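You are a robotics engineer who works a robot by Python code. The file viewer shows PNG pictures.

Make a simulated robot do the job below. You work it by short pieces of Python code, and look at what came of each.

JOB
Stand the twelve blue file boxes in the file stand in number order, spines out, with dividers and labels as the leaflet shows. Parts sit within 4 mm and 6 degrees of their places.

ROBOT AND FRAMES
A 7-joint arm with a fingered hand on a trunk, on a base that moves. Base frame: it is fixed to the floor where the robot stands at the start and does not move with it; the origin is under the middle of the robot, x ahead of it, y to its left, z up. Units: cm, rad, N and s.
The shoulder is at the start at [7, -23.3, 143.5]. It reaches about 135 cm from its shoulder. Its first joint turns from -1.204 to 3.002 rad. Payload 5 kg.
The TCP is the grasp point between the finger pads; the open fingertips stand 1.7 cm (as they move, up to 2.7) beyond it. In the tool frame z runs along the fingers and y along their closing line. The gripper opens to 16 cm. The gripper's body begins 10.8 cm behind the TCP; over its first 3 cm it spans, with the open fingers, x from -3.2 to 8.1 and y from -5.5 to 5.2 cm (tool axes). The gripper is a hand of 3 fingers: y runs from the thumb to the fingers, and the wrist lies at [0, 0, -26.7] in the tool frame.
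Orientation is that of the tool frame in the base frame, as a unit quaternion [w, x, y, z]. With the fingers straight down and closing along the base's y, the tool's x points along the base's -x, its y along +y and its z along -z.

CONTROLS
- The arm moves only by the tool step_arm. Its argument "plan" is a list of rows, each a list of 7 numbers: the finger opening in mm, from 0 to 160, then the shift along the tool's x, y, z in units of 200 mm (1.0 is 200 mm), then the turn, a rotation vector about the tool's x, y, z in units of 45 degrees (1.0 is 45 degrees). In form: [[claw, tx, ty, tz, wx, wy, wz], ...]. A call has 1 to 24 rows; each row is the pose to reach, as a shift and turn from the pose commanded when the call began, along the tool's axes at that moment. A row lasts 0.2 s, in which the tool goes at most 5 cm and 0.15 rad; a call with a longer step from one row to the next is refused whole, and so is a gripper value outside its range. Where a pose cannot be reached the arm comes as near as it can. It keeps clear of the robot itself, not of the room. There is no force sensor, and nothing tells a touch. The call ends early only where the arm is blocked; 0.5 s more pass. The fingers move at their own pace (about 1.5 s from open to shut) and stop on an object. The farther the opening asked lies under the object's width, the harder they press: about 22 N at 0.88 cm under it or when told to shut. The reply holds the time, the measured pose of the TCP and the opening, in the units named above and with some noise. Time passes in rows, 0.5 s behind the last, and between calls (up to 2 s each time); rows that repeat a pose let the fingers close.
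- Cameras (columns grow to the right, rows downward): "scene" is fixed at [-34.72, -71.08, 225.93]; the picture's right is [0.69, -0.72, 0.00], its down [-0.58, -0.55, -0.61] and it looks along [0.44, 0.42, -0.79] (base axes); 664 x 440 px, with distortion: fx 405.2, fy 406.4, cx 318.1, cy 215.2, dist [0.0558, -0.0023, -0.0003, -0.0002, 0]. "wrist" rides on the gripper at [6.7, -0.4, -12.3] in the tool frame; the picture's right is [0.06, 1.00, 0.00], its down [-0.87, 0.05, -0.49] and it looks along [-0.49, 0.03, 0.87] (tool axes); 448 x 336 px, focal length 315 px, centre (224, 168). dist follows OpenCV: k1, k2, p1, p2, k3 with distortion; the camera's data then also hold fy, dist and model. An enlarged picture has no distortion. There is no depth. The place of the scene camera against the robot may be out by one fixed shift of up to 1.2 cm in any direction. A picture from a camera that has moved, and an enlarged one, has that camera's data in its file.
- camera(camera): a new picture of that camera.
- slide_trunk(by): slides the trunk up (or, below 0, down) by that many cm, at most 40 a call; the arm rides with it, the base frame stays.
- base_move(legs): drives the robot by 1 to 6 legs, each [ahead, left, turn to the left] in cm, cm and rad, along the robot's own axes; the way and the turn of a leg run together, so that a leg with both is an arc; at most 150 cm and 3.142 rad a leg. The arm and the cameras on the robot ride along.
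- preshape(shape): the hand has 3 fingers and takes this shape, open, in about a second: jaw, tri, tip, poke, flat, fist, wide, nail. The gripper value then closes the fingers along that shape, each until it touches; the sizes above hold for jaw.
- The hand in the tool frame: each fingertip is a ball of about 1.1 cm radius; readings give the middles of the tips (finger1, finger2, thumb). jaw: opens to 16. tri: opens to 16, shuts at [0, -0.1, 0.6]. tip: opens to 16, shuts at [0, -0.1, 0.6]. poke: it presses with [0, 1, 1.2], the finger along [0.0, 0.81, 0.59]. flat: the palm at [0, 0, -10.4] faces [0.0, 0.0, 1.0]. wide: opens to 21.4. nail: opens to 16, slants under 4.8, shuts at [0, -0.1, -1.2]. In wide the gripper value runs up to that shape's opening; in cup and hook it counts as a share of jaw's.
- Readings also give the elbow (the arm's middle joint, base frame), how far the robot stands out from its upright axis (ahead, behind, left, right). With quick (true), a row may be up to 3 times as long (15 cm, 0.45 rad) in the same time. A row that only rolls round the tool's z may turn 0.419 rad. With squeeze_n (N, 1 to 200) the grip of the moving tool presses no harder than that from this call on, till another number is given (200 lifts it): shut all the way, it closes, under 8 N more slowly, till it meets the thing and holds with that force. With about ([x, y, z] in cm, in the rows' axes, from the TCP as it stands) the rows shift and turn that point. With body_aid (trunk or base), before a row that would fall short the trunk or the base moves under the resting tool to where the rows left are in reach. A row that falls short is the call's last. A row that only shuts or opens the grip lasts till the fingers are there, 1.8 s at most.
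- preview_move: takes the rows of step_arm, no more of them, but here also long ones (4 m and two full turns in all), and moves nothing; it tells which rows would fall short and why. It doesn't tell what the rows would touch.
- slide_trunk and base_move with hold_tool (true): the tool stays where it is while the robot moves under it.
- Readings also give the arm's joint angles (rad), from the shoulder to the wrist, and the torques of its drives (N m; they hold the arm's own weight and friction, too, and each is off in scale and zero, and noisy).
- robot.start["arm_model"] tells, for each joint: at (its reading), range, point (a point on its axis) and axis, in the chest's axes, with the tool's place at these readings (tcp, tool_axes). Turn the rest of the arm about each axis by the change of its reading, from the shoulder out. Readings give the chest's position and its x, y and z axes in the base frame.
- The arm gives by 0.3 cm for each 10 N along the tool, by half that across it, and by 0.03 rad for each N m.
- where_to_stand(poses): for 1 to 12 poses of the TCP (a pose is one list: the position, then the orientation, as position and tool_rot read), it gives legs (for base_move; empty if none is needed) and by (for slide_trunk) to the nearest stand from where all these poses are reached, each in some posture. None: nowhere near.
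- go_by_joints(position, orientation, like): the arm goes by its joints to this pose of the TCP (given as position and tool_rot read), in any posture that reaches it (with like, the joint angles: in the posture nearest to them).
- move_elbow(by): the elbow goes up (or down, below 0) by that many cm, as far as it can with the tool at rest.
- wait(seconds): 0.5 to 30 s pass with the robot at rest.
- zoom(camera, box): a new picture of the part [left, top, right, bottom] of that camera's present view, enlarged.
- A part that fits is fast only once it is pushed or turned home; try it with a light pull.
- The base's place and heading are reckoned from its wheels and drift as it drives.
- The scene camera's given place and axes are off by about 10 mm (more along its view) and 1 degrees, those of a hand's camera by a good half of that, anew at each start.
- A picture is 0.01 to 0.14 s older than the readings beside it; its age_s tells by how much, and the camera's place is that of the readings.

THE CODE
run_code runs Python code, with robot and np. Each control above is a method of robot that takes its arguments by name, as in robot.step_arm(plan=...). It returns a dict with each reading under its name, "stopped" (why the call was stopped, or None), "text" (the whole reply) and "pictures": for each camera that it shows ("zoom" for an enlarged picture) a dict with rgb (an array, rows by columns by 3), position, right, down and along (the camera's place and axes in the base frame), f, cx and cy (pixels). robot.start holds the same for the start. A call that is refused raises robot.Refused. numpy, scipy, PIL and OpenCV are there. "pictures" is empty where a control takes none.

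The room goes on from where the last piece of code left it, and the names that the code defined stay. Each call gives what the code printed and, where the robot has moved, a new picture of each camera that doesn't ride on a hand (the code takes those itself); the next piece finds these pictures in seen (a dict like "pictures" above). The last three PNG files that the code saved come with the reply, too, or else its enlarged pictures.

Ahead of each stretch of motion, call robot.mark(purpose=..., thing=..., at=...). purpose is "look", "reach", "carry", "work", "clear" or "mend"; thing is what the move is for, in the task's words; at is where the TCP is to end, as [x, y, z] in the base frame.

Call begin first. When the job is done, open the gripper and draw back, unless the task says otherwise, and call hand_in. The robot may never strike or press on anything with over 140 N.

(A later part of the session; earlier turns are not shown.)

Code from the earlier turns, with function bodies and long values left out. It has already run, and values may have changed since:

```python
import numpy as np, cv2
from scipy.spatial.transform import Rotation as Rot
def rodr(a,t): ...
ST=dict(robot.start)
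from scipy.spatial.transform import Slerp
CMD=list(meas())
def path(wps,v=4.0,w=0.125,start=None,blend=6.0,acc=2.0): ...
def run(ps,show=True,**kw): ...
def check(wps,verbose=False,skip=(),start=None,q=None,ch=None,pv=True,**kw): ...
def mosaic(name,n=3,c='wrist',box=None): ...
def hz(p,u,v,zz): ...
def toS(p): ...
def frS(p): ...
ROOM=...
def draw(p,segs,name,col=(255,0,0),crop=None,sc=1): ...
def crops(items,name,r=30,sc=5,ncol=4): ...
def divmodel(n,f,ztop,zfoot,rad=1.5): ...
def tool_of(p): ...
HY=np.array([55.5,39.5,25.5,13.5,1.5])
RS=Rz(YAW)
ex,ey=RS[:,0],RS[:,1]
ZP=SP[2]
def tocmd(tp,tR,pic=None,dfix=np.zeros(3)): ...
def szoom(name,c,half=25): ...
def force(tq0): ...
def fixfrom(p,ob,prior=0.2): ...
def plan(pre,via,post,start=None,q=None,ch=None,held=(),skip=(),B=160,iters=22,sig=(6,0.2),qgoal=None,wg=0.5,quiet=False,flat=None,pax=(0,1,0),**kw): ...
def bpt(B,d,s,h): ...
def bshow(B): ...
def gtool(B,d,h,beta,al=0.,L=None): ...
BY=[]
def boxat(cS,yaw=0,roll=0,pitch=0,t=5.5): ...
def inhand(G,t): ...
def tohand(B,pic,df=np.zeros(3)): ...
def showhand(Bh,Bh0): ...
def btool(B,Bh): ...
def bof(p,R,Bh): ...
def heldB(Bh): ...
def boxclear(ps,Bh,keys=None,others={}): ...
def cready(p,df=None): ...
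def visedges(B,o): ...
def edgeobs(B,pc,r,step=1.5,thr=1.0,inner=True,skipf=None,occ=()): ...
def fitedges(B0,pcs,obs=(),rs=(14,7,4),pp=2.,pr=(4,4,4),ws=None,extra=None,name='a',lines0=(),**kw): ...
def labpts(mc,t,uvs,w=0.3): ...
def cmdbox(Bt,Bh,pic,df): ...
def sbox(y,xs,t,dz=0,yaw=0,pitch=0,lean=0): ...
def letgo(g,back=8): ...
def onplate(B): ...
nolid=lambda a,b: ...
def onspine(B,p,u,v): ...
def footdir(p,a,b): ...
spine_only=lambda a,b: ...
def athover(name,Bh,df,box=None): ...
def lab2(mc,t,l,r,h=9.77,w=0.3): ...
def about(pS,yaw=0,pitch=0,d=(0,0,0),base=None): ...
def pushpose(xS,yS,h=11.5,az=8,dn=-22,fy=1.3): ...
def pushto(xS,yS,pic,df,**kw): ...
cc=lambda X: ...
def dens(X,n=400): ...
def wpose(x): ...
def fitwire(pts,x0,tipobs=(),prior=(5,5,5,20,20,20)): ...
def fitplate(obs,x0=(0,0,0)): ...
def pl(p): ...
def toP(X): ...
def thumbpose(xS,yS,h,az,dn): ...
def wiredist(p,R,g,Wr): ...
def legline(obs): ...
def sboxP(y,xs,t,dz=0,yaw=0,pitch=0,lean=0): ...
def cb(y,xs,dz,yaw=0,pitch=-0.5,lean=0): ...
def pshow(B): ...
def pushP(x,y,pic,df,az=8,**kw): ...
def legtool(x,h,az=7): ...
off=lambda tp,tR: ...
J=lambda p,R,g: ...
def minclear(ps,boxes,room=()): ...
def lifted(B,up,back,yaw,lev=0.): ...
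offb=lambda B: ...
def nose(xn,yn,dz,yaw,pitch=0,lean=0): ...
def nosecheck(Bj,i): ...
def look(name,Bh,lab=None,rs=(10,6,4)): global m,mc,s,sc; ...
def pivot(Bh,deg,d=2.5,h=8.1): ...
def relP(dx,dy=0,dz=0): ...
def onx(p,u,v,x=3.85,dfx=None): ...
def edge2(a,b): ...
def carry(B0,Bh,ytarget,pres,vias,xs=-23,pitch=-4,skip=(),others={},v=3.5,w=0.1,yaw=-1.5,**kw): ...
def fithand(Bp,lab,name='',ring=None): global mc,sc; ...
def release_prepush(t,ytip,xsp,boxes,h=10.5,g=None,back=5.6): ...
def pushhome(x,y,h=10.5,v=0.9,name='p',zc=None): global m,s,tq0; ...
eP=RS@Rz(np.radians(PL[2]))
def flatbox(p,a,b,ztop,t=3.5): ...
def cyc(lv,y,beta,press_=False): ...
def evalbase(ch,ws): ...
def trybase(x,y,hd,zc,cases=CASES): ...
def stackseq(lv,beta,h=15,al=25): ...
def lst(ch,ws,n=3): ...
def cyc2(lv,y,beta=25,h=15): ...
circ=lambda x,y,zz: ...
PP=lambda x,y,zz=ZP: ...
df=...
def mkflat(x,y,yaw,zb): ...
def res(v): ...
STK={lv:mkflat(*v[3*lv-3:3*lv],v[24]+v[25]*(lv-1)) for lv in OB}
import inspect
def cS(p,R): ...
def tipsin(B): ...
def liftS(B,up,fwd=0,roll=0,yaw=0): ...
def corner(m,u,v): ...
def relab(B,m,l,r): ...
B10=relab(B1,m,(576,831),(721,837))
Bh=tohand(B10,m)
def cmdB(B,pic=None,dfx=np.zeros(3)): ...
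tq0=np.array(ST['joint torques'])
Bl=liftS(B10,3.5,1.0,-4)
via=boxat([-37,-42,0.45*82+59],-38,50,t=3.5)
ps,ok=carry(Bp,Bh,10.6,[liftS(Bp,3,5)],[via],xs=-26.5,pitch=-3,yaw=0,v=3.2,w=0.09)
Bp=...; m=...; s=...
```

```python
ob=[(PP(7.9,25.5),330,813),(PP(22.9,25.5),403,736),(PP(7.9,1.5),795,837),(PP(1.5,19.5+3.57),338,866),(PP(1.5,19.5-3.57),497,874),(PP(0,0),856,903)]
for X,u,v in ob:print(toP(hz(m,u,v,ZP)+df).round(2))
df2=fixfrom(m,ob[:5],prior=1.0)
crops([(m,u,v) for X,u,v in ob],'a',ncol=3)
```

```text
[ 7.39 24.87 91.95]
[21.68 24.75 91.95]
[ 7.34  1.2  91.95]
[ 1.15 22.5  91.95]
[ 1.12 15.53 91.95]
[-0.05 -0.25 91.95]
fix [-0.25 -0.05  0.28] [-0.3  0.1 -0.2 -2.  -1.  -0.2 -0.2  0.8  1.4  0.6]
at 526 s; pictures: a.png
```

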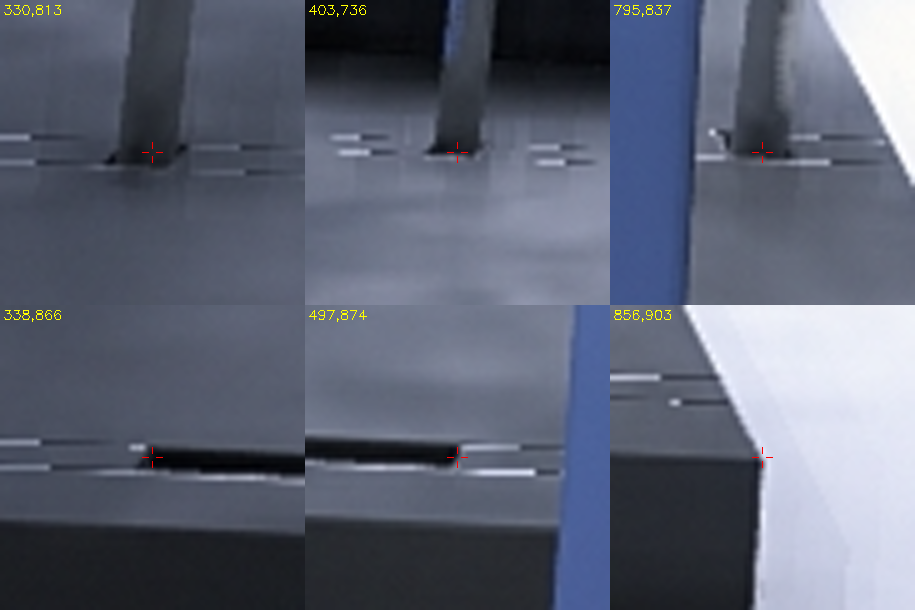

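```python
df=df2;Bp=bof(tool_of(m)[0]+df,tool_of(m)[1],Bh)
Bj=fithand(Bp,(corner(m,573,854),corner(m,730,861)),'ab');Bh2=tohand(Bj,m,df);showhand(Bh2,Bh)
sc=cready(s)
def divpts(i):return [PP(7.9,HY[i],ZP),PP(7.9,HY[i],ZP+15),PP(22.9,HY[i],ZP+15),PP(22.9,HY[i],ZP)]
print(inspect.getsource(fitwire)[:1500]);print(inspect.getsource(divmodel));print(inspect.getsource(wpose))
draw(s,[divpts(i) for i in(2,3,4)],'c')
```

```text
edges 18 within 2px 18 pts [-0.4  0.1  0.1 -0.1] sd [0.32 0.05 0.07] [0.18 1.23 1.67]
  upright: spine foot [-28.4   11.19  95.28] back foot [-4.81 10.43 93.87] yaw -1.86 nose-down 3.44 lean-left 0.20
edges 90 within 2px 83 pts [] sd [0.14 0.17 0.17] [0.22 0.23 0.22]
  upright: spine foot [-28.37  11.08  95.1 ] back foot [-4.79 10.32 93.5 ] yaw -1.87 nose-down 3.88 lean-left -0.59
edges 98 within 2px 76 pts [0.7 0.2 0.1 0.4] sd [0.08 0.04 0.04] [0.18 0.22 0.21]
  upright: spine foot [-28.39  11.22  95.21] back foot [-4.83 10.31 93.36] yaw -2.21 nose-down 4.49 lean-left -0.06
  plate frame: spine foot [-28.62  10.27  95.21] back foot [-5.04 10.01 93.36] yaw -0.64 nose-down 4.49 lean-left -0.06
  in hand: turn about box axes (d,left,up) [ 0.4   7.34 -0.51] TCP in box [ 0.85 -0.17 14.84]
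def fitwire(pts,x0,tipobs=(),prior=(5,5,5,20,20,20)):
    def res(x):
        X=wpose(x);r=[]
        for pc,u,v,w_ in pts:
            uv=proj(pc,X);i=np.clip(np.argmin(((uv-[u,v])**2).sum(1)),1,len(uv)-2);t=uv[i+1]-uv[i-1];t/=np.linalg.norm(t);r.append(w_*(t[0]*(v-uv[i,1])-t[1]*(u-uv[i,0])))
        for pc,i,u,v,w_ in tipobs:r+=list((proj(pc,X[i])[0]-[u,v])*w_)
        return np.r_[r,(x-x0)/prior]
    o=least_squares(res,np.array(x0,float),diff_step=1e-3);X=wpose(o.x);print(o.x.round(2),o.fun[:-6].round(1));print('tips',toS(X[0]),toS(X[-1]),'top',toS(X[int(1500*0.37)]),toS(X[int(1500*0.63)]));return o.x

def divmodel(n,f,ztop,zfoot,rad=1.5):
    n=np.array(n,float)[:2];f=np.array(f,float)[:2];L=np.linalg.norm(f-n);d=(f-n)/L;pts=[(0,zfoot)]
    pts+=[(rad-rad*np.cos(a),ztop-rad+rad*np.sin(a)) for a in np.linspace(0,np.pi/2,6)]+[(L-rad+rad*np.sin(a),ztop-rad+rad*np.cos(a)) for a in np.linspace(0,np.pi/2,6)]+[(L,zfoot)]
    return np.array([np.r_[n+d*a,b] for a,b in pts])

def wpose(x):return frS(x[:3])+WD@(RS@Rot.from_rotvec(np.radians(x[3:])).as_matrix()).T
at 526 s; pictures: a.png, b.png, c.png
```

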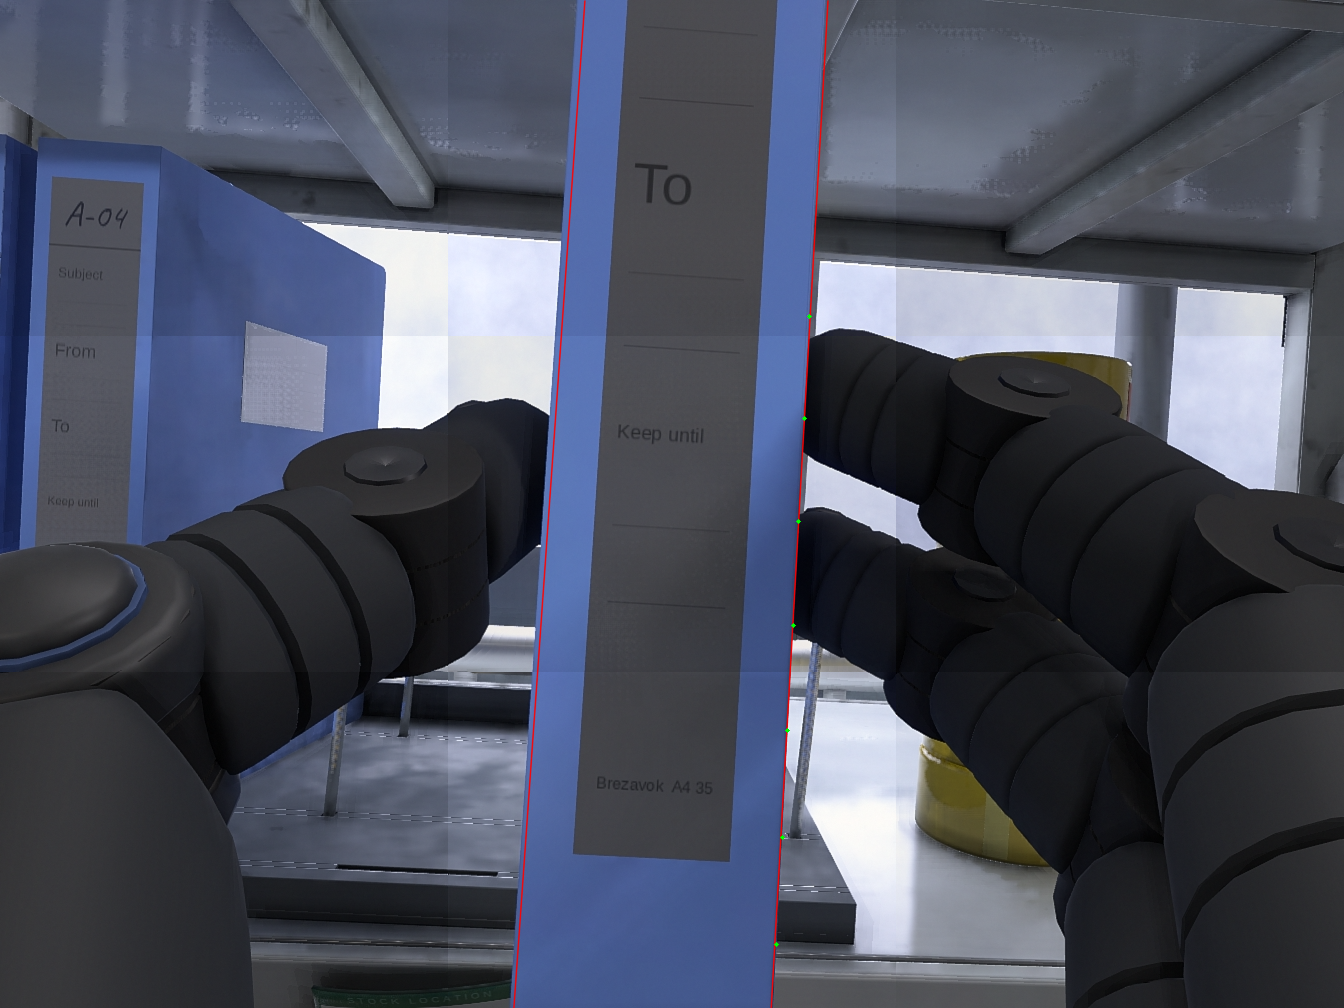

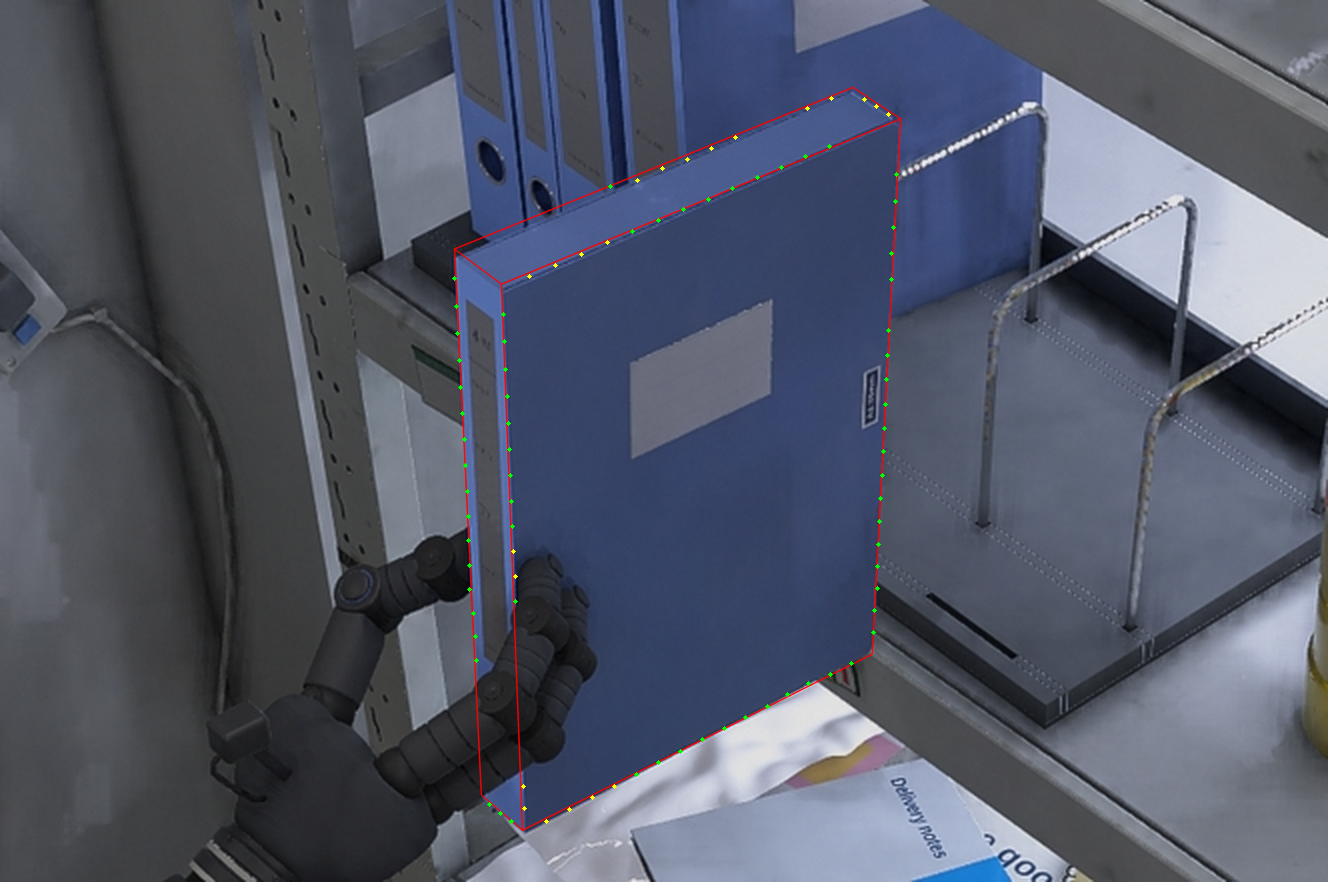

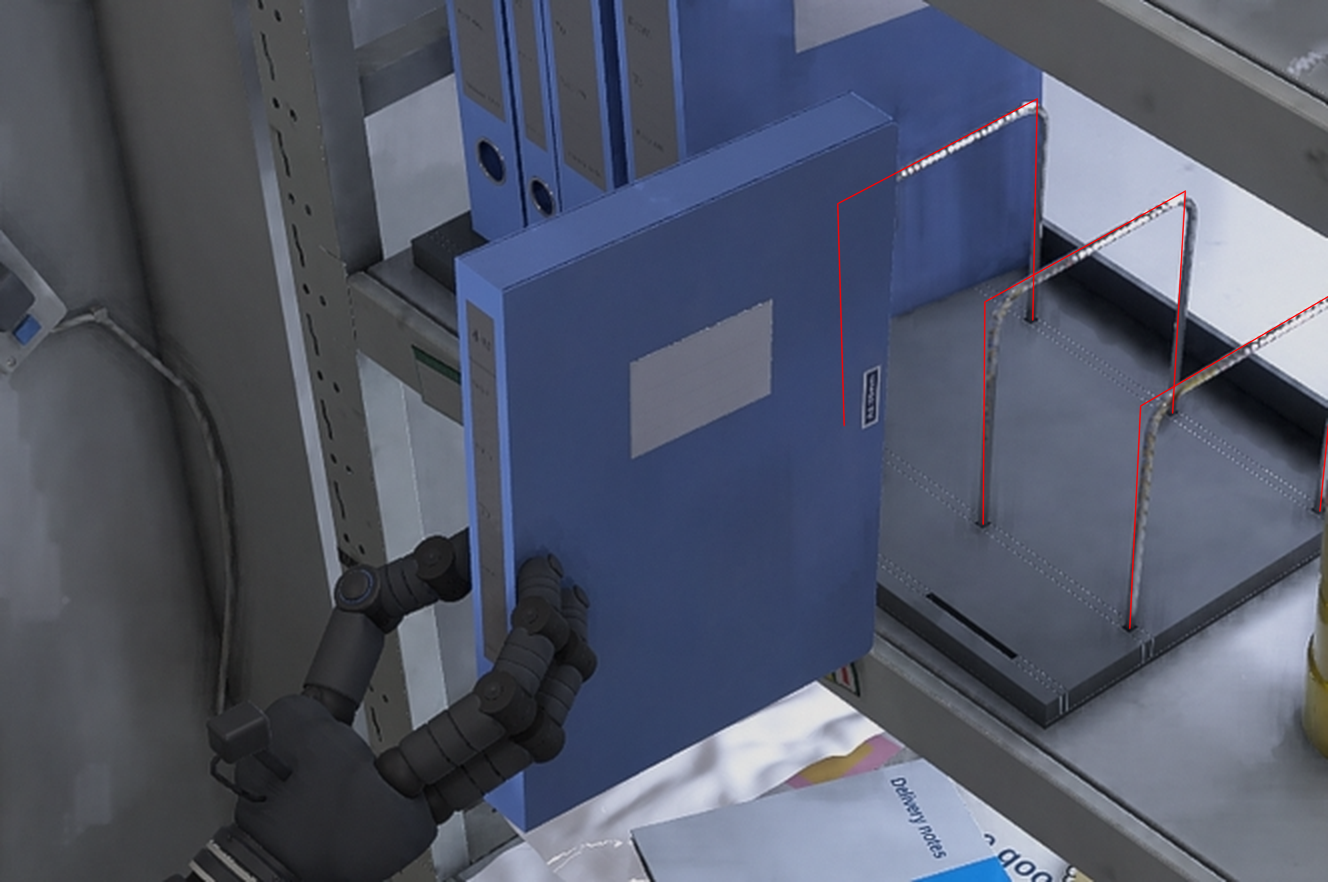

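```python
Bh=pivot(Bh2,-0.4,1.4,15) ;showhand(Bh,Bh2)
SK=('b1','plate','d2','d1','d3','d4','d5')
wps=[cb(10.3,-22,2.0,0,-0.5)+(0,),cb(10.35,-4,1.1,0,-0.5)+(0,),cb(10.5,1.6,0.8,0,-0.5)+(0,)]
ps,qe,ok=check(wps,v=2.6,w=0.07,blend=2,skip=SK,verbose=True)
print(boxclear([(p+df+tool_of(m)[0]-CMD[0],R,g) for p,R,g in ps],Bh))
if ok:
    tq0=np.array(ST['joint torques']);run(ps);Bj=look('a',Bh)
```

```text
in hand: turn about box axes (d,left,up) [ 0.  -0.4 -0. ] TCP in box [ 0.85 -0.17 14.84]
0 [ 55.  36. 109.] [ 0.23  0.39  0.35  1.94  0.47 -0.27  1.51] e 0.00 self 12.1 elb [-7. 24. 66.] clr 30 green 11
3 [ 61.  36. 108.] [ 0.29  0.43  0.34  1.75  0.43 -0.1   1.6 ] e 0.00 self 13.0 elb [-3. 24. 68.] clr 28 mid 14
6 [ 68.  35. 108.] [ 0.39  0.48  0.33  1.56  0.4  -0.02  1.65] e 0.00 self 13.9 elb [ 2. 25. 71.] clr 21 mid 14
9 [ 76.  34. 108.] [0.51 0.52 0.31 1.35 0.36 0.08 1.69] e 0.00 self 14.9 elb [ 6. 27. 75.] clr 14 mid 14
12 [ 82.  33. 107.] [0.64 0.55 0.28 1.12 0.33 0.19 1.71] e 0.00 self 15.8 elb [11. 29. 79.] clr 8 mid 14
13 [ 83.  33. 107.] [0.65 0.55 0.28 1.1  0.33 0.2  1.71] e 0.00 self 15.8 elb [11. 29. 80.] clr 7 mid 14
rows 14 min self 12.1 margin 0.57 err 0.000 clr 7 mid 14 qend [0.65 0.55 0.28 1.1  0.33 0.2  1.71]
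every row is in reach
[(0.2, 'd4', 13), (0.8, 'plate', 12), (2.3, 'mid', 12), (5.8, 'upper', 3), (6.4, 'd5', 9)]
t 529.1 pos [ 82.78  33.31 107.36] err [-0.11  0.02  0.14] [ 0.05 -0.13  0.18] open 2.98 elbow [10.9, 28.44, 78.82] q [0.64 0.55 0.29 1.14 0.32 0.18 1.7 ]
  upright: spine foot [ 1.68 10.98 92.8 ] back foot [25.32 10.42 93.06] yaw -1.35 nose-down -0.63 lean-left -0.38
edges 78 within 2px 71 pts [] sd [0.09 0.06 0.08] [0.2  0.25 0.25]
  upright: spine foot [ 1.84 10.84 92.27] back foot [25.48 10.44 92.55] yaw -0.97 nose-down -0.68 lean-left -0.05
  plate frame: spine foot [ 1.61 10.72 92.27] back foot [25.26 10.97 92.55] yaw 0.60 nose-down -0.68 lean-left -0.05
  right nose corner [array([25.27,  9.22, 92.55]), array([ 25.1 ,   9.2 , 107.55])] left [array([25.24, 12.72, 92.55]), array([ 24.86,  12.69, 124.55])]
  in hand: turn about box axes (d,left,up) [-0.33 -0.05  0.38] TCP in box [ 0.7  -0.12 15.37]
at 529 s; pictures: scene, a.png, zA.png
```

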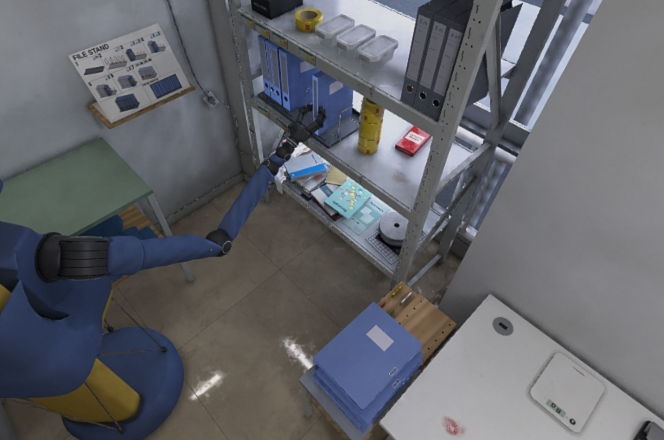

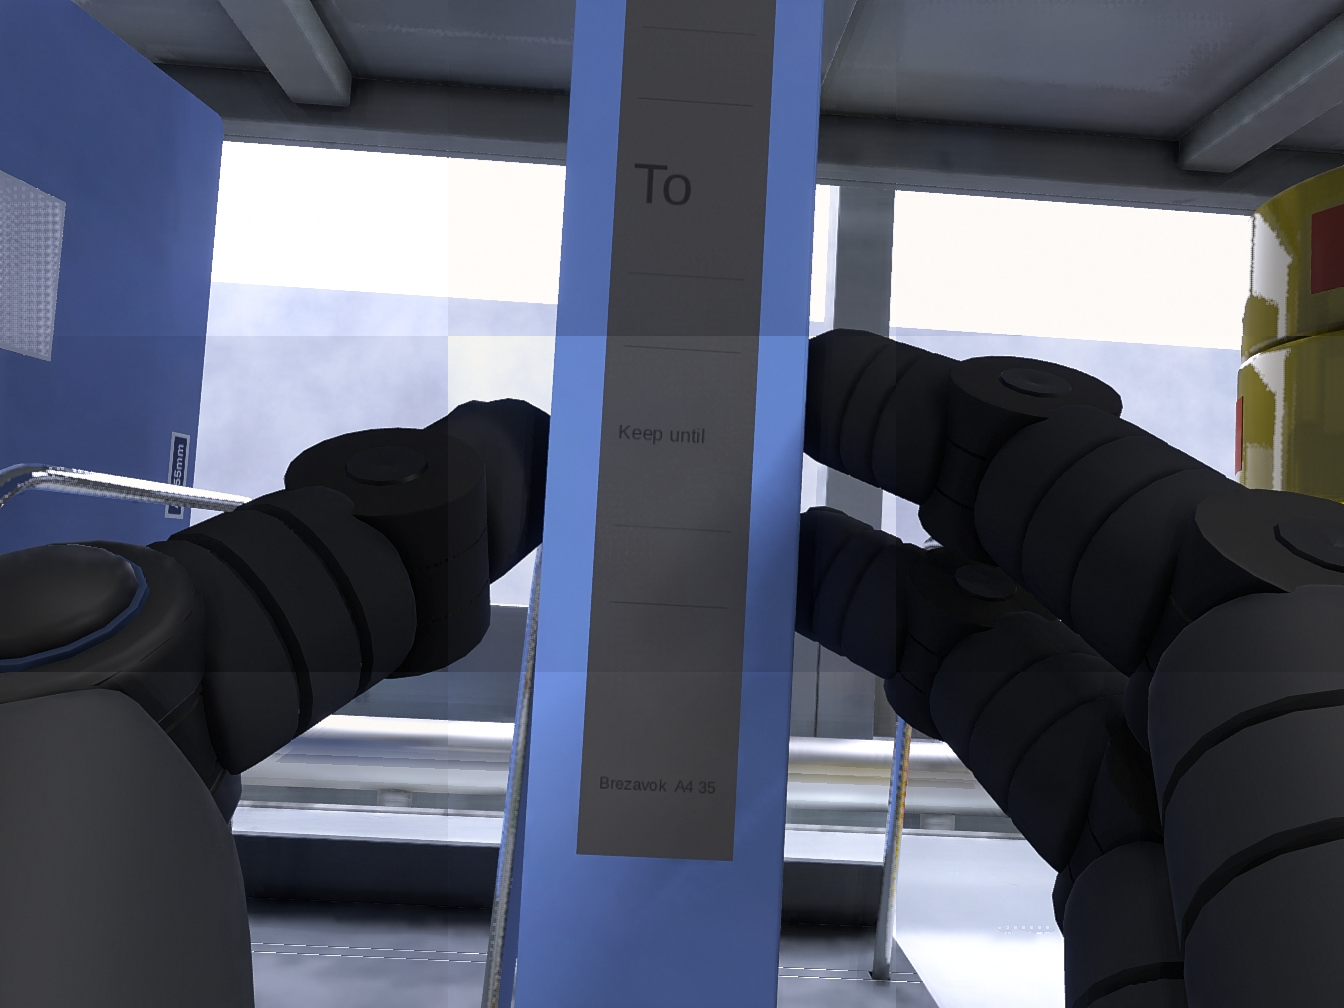

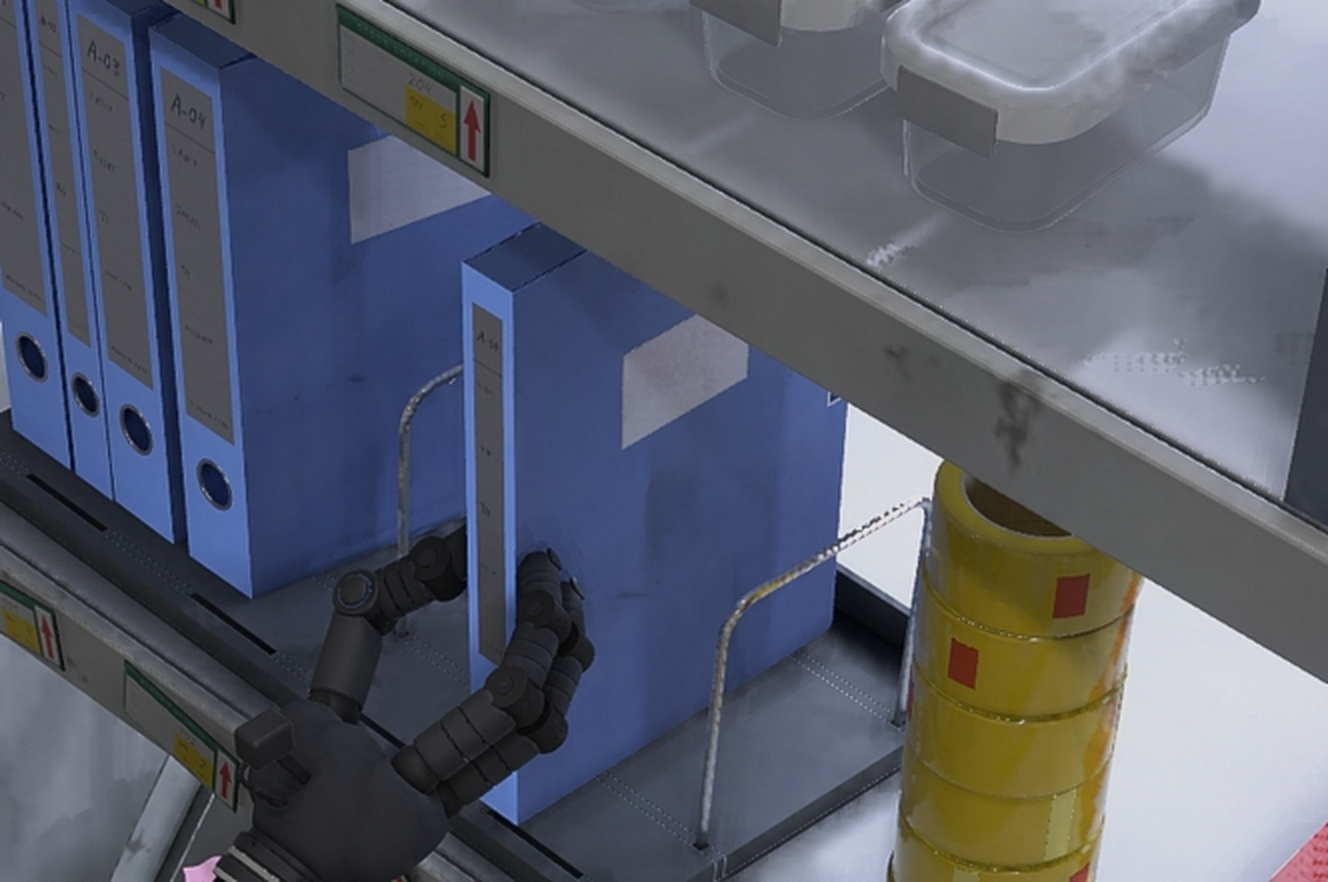

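```python
print('d5 back foot',onx(m,881,977,22.9),'d4 front leg',onx(m,492,1000,7.9),onx(m,522,700,7.9),'spine edges',onx(m,515,1000,1.6),onx(m,778,1000,1.6))
print('scene: spine right foot',toP(hz(s,519,822,ZP+0.3)),'far foot',toP(hz(s,831,627,ZP+0.55)),'d5 feet',toP(hz(s,703,845,ZP)),toP(hz(s,899,722,ZP)),'d3',toP(hz(s,402,634,ZP)))
```

```text
d5 back foot [ 1.81 92.04] d4 front leg [13.73 97.54] [ 13.52 103.6 ] spine edges [ 12.57 100.46] [  8.91 100.63]
scene: spine right foot [ 1.84  9.06 92.27] far foot [25.47  9.38 92.52] d5 feet [ 8.04  1.46 91.97] [22.92  1.57 91.97] d3 [ 7.89 25.43 91.97]
at 529 s; pictures: none, as the robot has not moved
```

```python
df=df+RS@[0,-0.3,0]
tq0=np.array(ST['joint torques'])
w1=relP(1.45,0.75,-0.3);w2=relP(1.45,0.75,-0.9)
c=PP(3.05,11.22,ZP+15);Rr=rodr(eP[:,1],np.radians(0.5));w2=(w2[0],Rr@w2[1])
run(path([w1,w2],v=0.8,blend=0.3));print(force(tq0));Bj=look('a',Bh)
print('d5 back foot?');
```

```text
t 530.3 pos [ 84.29  33.82 106.57] err [-0.12 -0.05  0.25] [-0.03 -0.11  0.08] open 2.96 elbow [11.9, 29.51, 79.9] q [0.67 0.54 0.29 1.08 0.31 0.2  1.69]
[-2.41  1.63 -4.1 ]
  upright: spine foot [ 3.13 11.27 91.99] back foot [26.78 10.7  92.08] yaw -1.40 nose-down -0.21 lean-left -0.29
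edges 84 within 2px 76 pts [] sd [0.09 0.05 0.1 ] [0.18 0.26 0.24]
  upright: spine foot [ 2.97 11.27 91.89] back foot [26.61 10.9  92.14] yaw -0.89 nose-down -0.63 lean-left -0.12
  plate frame: spine foot [ 2.72 11.18 91.89] back foot [26.37 11.46 92.14] yaw 0.68 nose-down -0.63 lean-left -0.12
  right nose corner [array([26.39,  9.71, 92.14]), array([ 26.23,   9.68, 107.14])] left [array([26.35, 13.21, 92.15]), array([ 26.  ,  13.14, 124.15])]
  in hand: turn about box axes (d,left,up) [-0.17 -0.42  0.51] TCP in box [ 1.13 -0.21 14.94]
d5 back foot?
at 530 s; pictures: scene, a.png, zA.png
```

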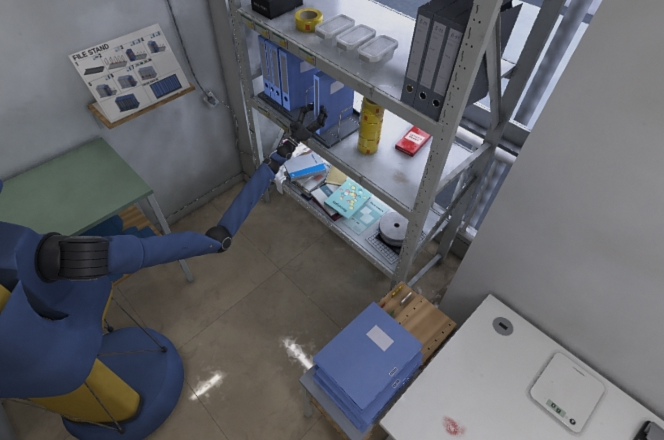

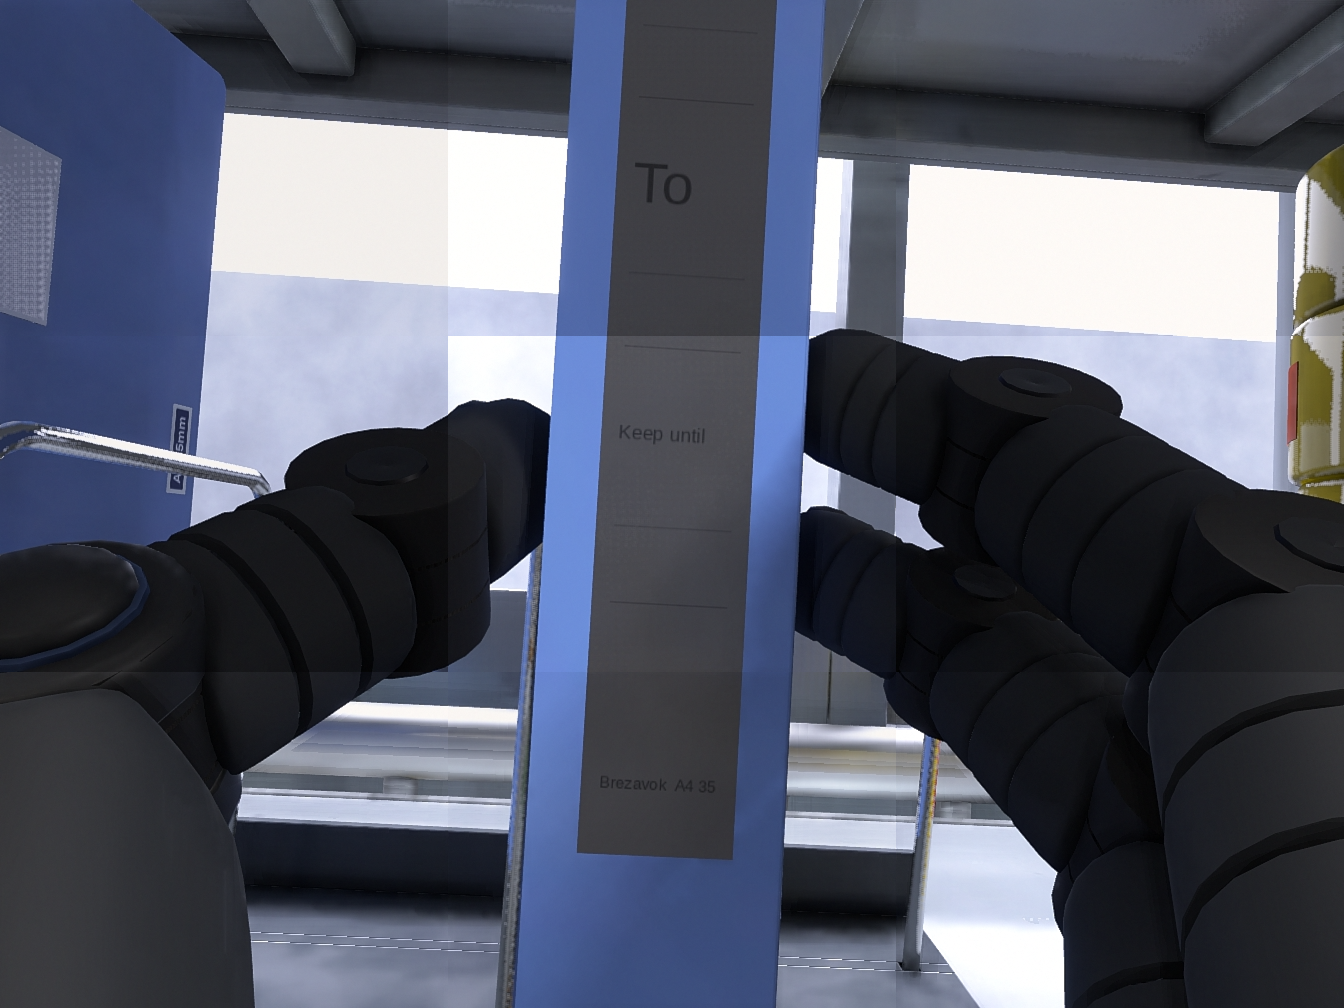

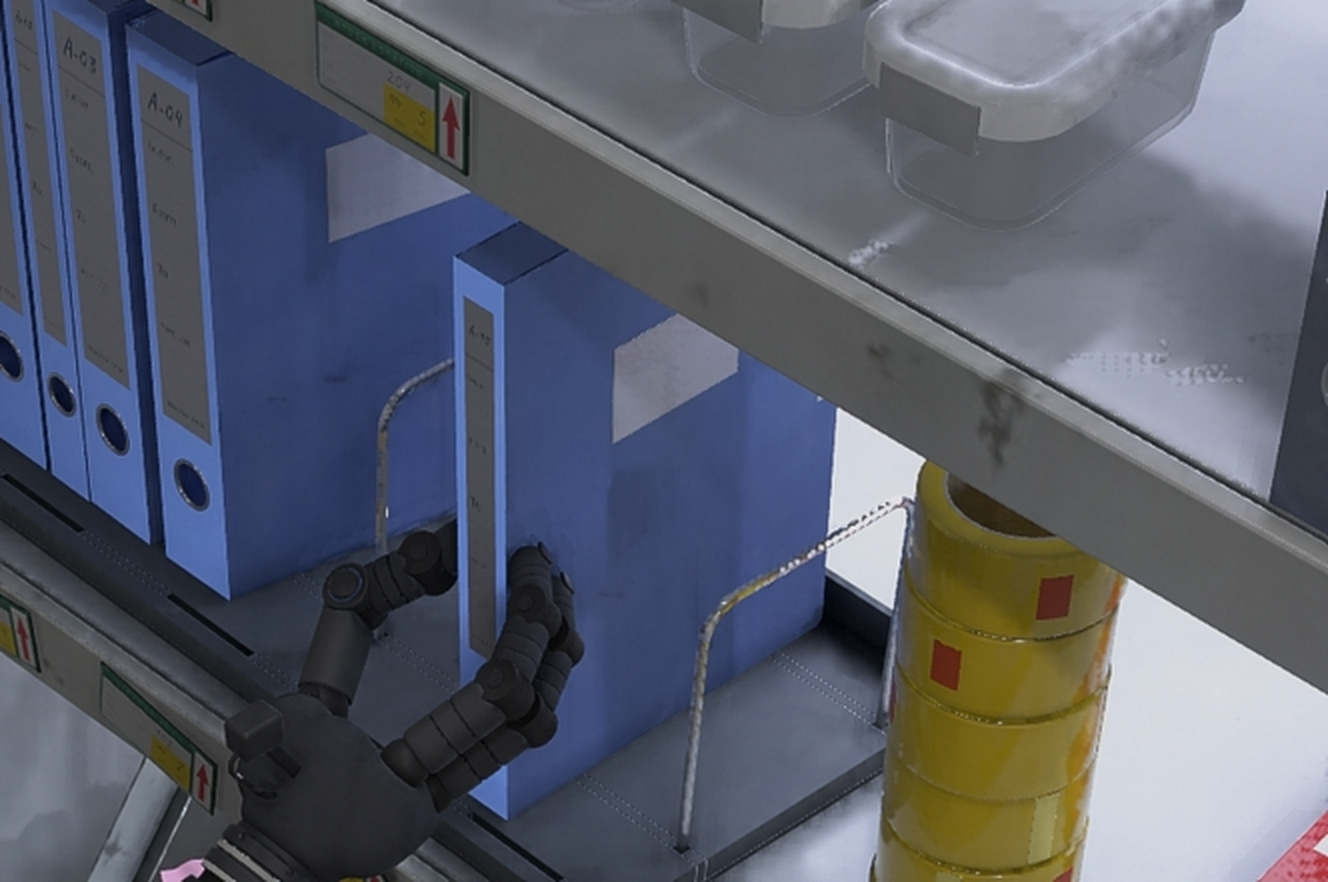

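```python
ROOM['b10']=([2.9,5,92],[27,13.2,124.2]);ROOM['stack']=([-74.5,-94,0],[-40.4,-66,80.6])
DD=RS@np.array([-0.17,0.32,-0.05])
def backto(post,g0=56,back=6,gmid=None,v=4.2,w=0.125):
    pre=[relP(-back,0,0.3)+(g0,)]
    a=pre[0];b=post[0];sl=Slerp([0,1],Rot.from_matrix([a[1],b[1]]))
    vp=(a[0]+b[0])/2-ex*10
    wps,qe,c=plan(pre,[(vp,sl(0.5).as_matrix(),gmid or g0)],post,cl=4.5,sig=(4,0.12),sc=10.5,iters=25)
    ps,qe,ok=check(wps,v=v,w=w,blend=3);return ps,ok
G=(1.3,15,25);gp,gR=gtool(STK[7],*G)
ps,ok=backto([(gp+DD+ey*7,gR,50),(gp+DD+ey*2.6,gR,46)])
minclear(ps,{7:STK[7],6:STK[6],5:STK[5]},('mid','postR','stool'))
```

```text
cost 2.1 margin 0.26 self 11.0 clr 3.8 err 0.0 qend [-0.56  0.33  0.95  1.86  1.13 -0.65  0.12]
  via [-26. -22.  92.] az -31 dn -13 y_z 0.60
rows 28 min self 11.1 margin 0.28 err 0.000 clr 7 mid 14 qend [-0.55  0.32  0.96  1.86  1.12 -0.64  0.12]
every row is in reach
{7: (0.8, 27, 8), 6: (3.3, 27, 16), 5: (1.8, 27, 16), 'mid': (4.5, 0, 32), 'postR': (33.8, 13, 8), 'stool': (12.3, 27, 20)}
at 530 s; pictures: scene
```

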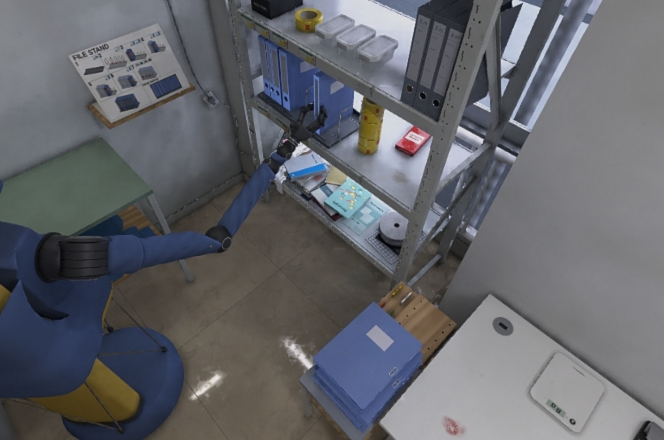

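```python
print(minclear([(gp,gR,46.),(gp,gR,31.)],{6:STK[6],5:STK[5]}))
robot.mark(purpose='clear',thing='file box A-10',at=list(map(float,relP(-6)[0])))
run([(CMD[0],CMD[1],56.)],show=False)
ps,ok=backto([(gp+DD+ey*7,gR,50),(gp+DD+ey*2.8,gR,46)])
if ok:
    run(ps[:4],show=False);sA=szoom('zA',frS([10,12,ZP+12]),45)
    robot.mark(purpose='reach',thing='file box A-08',at=list(map(float,gp)))
    run(ps[4:]);m=mosaic('a');tipsin(STK[7]);draw(m,[[bpt(STK[k],0,s_,h) for s_,h in((-1,0),(-1,32),(1,32),(1,0),(-1,0))] for k in(7,6,5)],'a');sA=szoom('zA',frS([10,12,ZP+12]),45)
```

```text
{6: (0.3, 0, 16), 5: (-0.1, 0, 18)}
-0.1
cost 2.1 margin 0.26 self 11.0 clr 3.8 err 0.0 qend [-0.56  0.33  0.95  1.86  1.14 -0.65  0.12]
  via [-27. -24.  91.] az -32 dn -12 y_z 0.62
rows 28 min self 11.1 margin 0.28 err 0.000 clr 7 mid 14 qend [-0.55  0.32  0.96  1.87  1.12 -0.64  0.11]
every row is in reach
t 539.6 pos [ 16.16 -36.09  78.79] err [ 0.24 -0.22  0.12] [ 0.12 -0.23  0.37] open 4.71 elbow [-38.82, -1.06, 69.61] q [-0.56  0.32  0.96  1.88  1.12 -0.64  0.1 ]
cmd-tool [-0.28  0.12 -0.09] [-0.09  0.22 -0.34]
  tip S [-56.15 -63.88  82.23] in box (d,left,h) [-2.32 -3.51 16.38]
  tip S [-58.72 -65.27  82.03] in box (d,left,h) [-0.91 -3.32 13.83]
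  tip S [-57.38 -64.4   75.28] in box (d,left,h) [-1.79  3.44 15.16]
at 540 s; pictures: scene, a.png, zA.png
```

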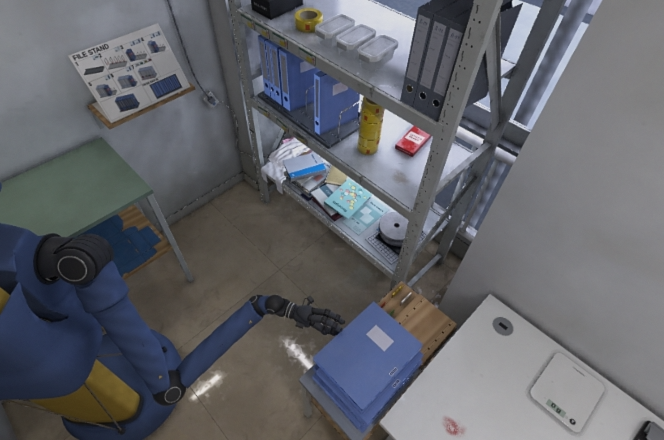

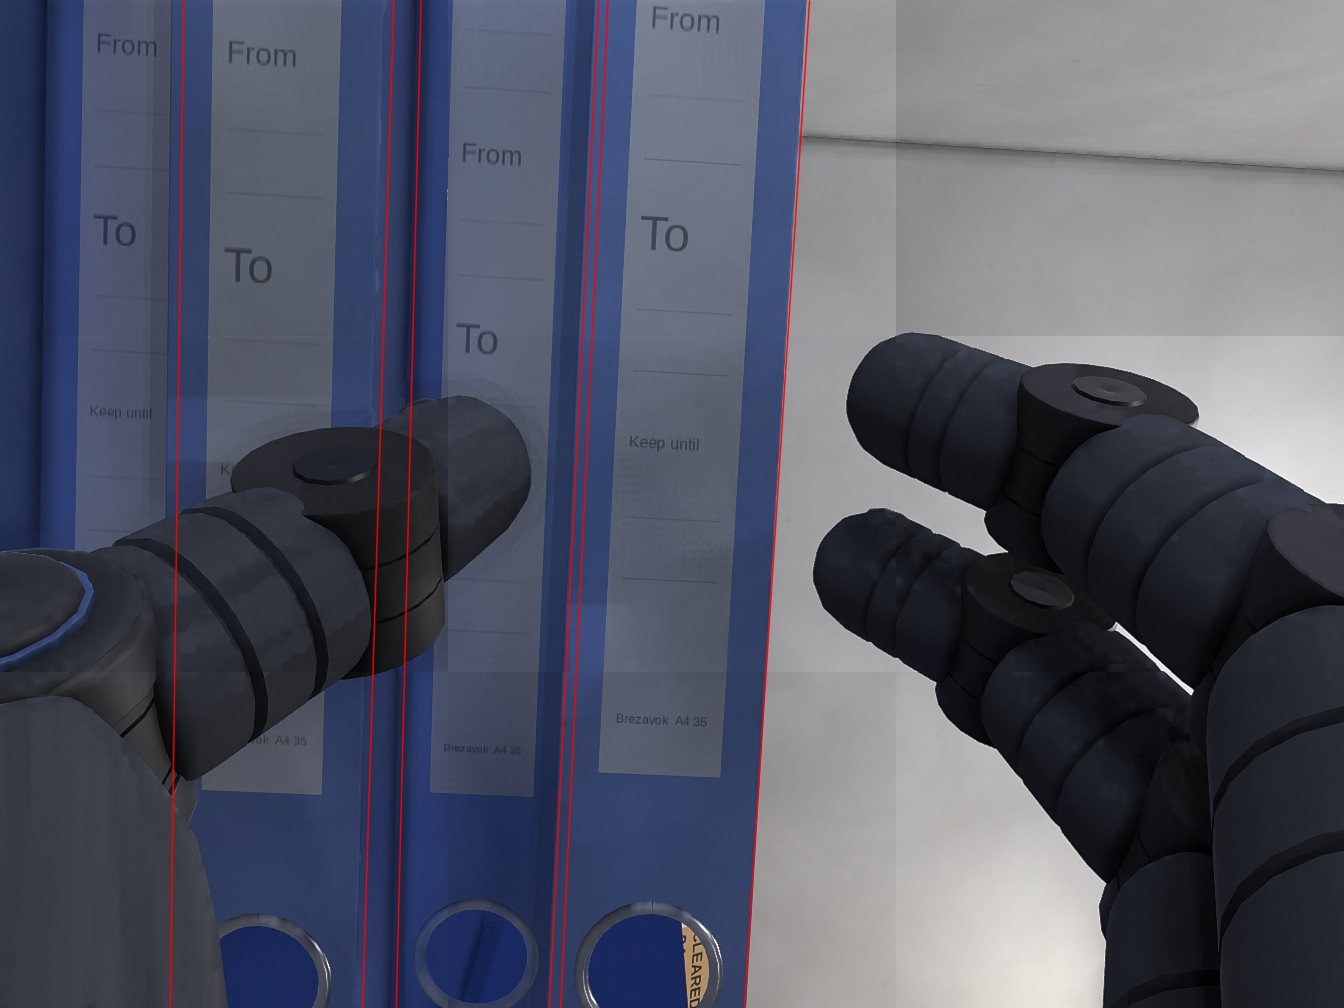

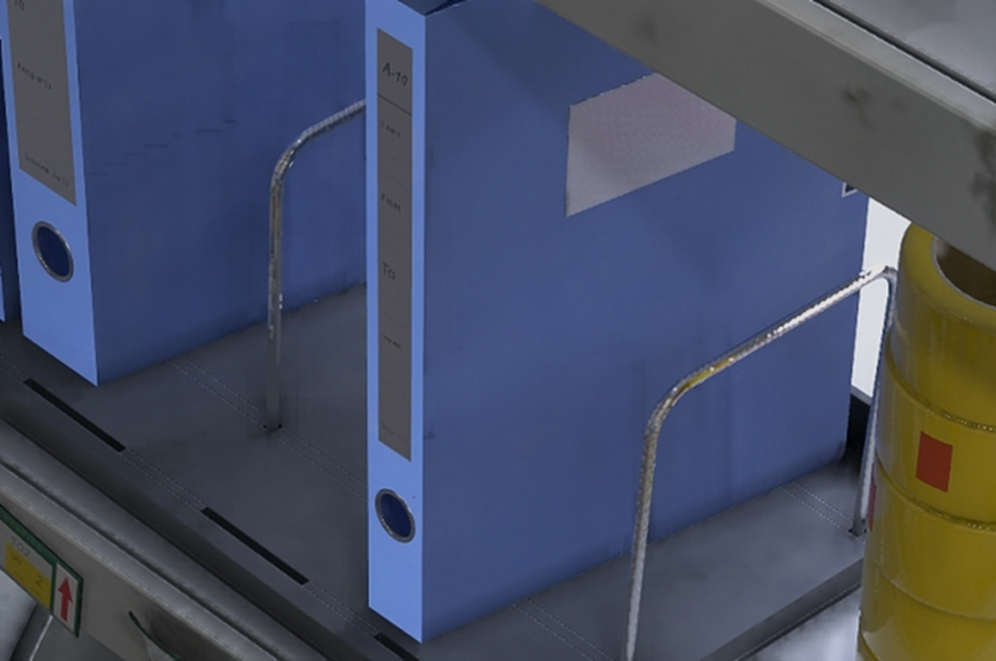

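```python
print(toP(hz(sA,421,642,ZP)),toP(hz(sA,369,605,ZP)),toP(hz(sA,845,456,ZP)))
STK[7]=relab(STK[7],m,(599,772),(720,777));STK[6]=relab(STK[6],m,(430,793),(533,796));STK[5]=relab(STK[5],m,(203,790),(322,794))
def spy(B,x):a=toS(B[0]);u=RS.T@B[1][:,2];return a[1]+u[1]/u[0]*(x-a[0])
print([round(spy(STK[k],-57.5),2) for k in(7,6,5)])
G=(1.3,15,25);gp,gR=gtool(STK[7],*G);gp=gp+[0,0,0.2]
print(minclear([(gp,gR,44.),(gp,gR,31.)],{6:STK[6],5:STK[5]}))
```

```text
[ 2.75  9.39 91.97] [ 2.72 12.86 91.97] [26.42  5.84 91.97]
res [-0.   0.4  0.  -0.4] sd [0.04 0.09 0.01] [0.05 0.05 0.05]
  flat: spine corner (cover) [-72.54 -66.03  80.44] open corner [-72.75 -89.67  80.44] centre [-56.65 -77.99  78.69] yaw -0.5 rise d/h 0.0 -0.0
res [-0.   0.4  0.  -0.4] sd [0.05 0.13 0.02] [0.05 0.05 0.05]
  flat: spine corner (cover) [-74.26 -69.51  76.89] open corner [-73.36 -93.14  76.89] centre [-57.82 -80.71  75.14] yaw 2.2 rise d/h 0.0 0.0
res [ 0.  -0.2 -0.   0.2] sd [0.04 0.1  0.04] [0.05 0.05 0.05]
  flat: spine corner (cover) [-73.39 -66.67  73.34] open corner [-73.36 -90.32  73.34] centre [-57.38 -78.48  71.59] yaw 0.1 rise d/h -0.0 -0.0
[np.float64(-66.15), np.float64(-68.87), np.float64(-66.65)]
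{6: (0.4, 0, 16), 5: (-0.1, 0, 18)}
-0.1
at 540 s; pictures: none, as the robot has not moved
```

```python
G=(1.2,15,25);gp,gR=gtool(STK[7],*G);gp=gp+[0,0,0.2]
w=tocmd(gp,gR,m)
run(path([(CMD[0]*0.6+w[0]*0.4+[0,0,0.6*(w[0][2]-CMD[0][2])],w[1],44),w+(44,)],v=1.3,blend=0.4)+[w+(0.,)]);m=mosaic('a');tipsin(STK[7]);print(ST['opening'],ST['fingertips'])
Bh=tohand(STK[7],m);showhand(Bh,inhand(G,3.5))
```

```text
t 542.1 pos [ 15.75 -38.92  78.99] err [ 0.18 -0.21  0.19] [-0.11 -0.01  0.22] open 3.25 elbow [-38.59, -2.19, 70.38] q [-0.58  0.33  1.    1.84  1.08 -0.65  0.15]
cmd-tool [-0.29  0.21 -0.07] [ 0.11  0.07 -0.05]
  tip S [-56.14 -66.83  81.41] in box (d,left,h) [ 0.66 -2.72 16.41]
  tip S [-58.92 -68.14  81.36] in box (d,left,h) [ 1.99 -2.67 13.65]
  tip S [-57.59 -67.37  75.93] in box (d,left,h) [ 1.22  2.77 14.96]
3.25 [[1.53, 2.54, 0.58], [-1.54, 2.48, 0.63], [0.0, -2.95, 0.46]]
  in hand: turn about box axes (d,left,up) [ 0.14 -0.29  0.22] TCP in box [ 0.79 -0.18 14.78]
at 542 s; pictures: scene, a.png
```

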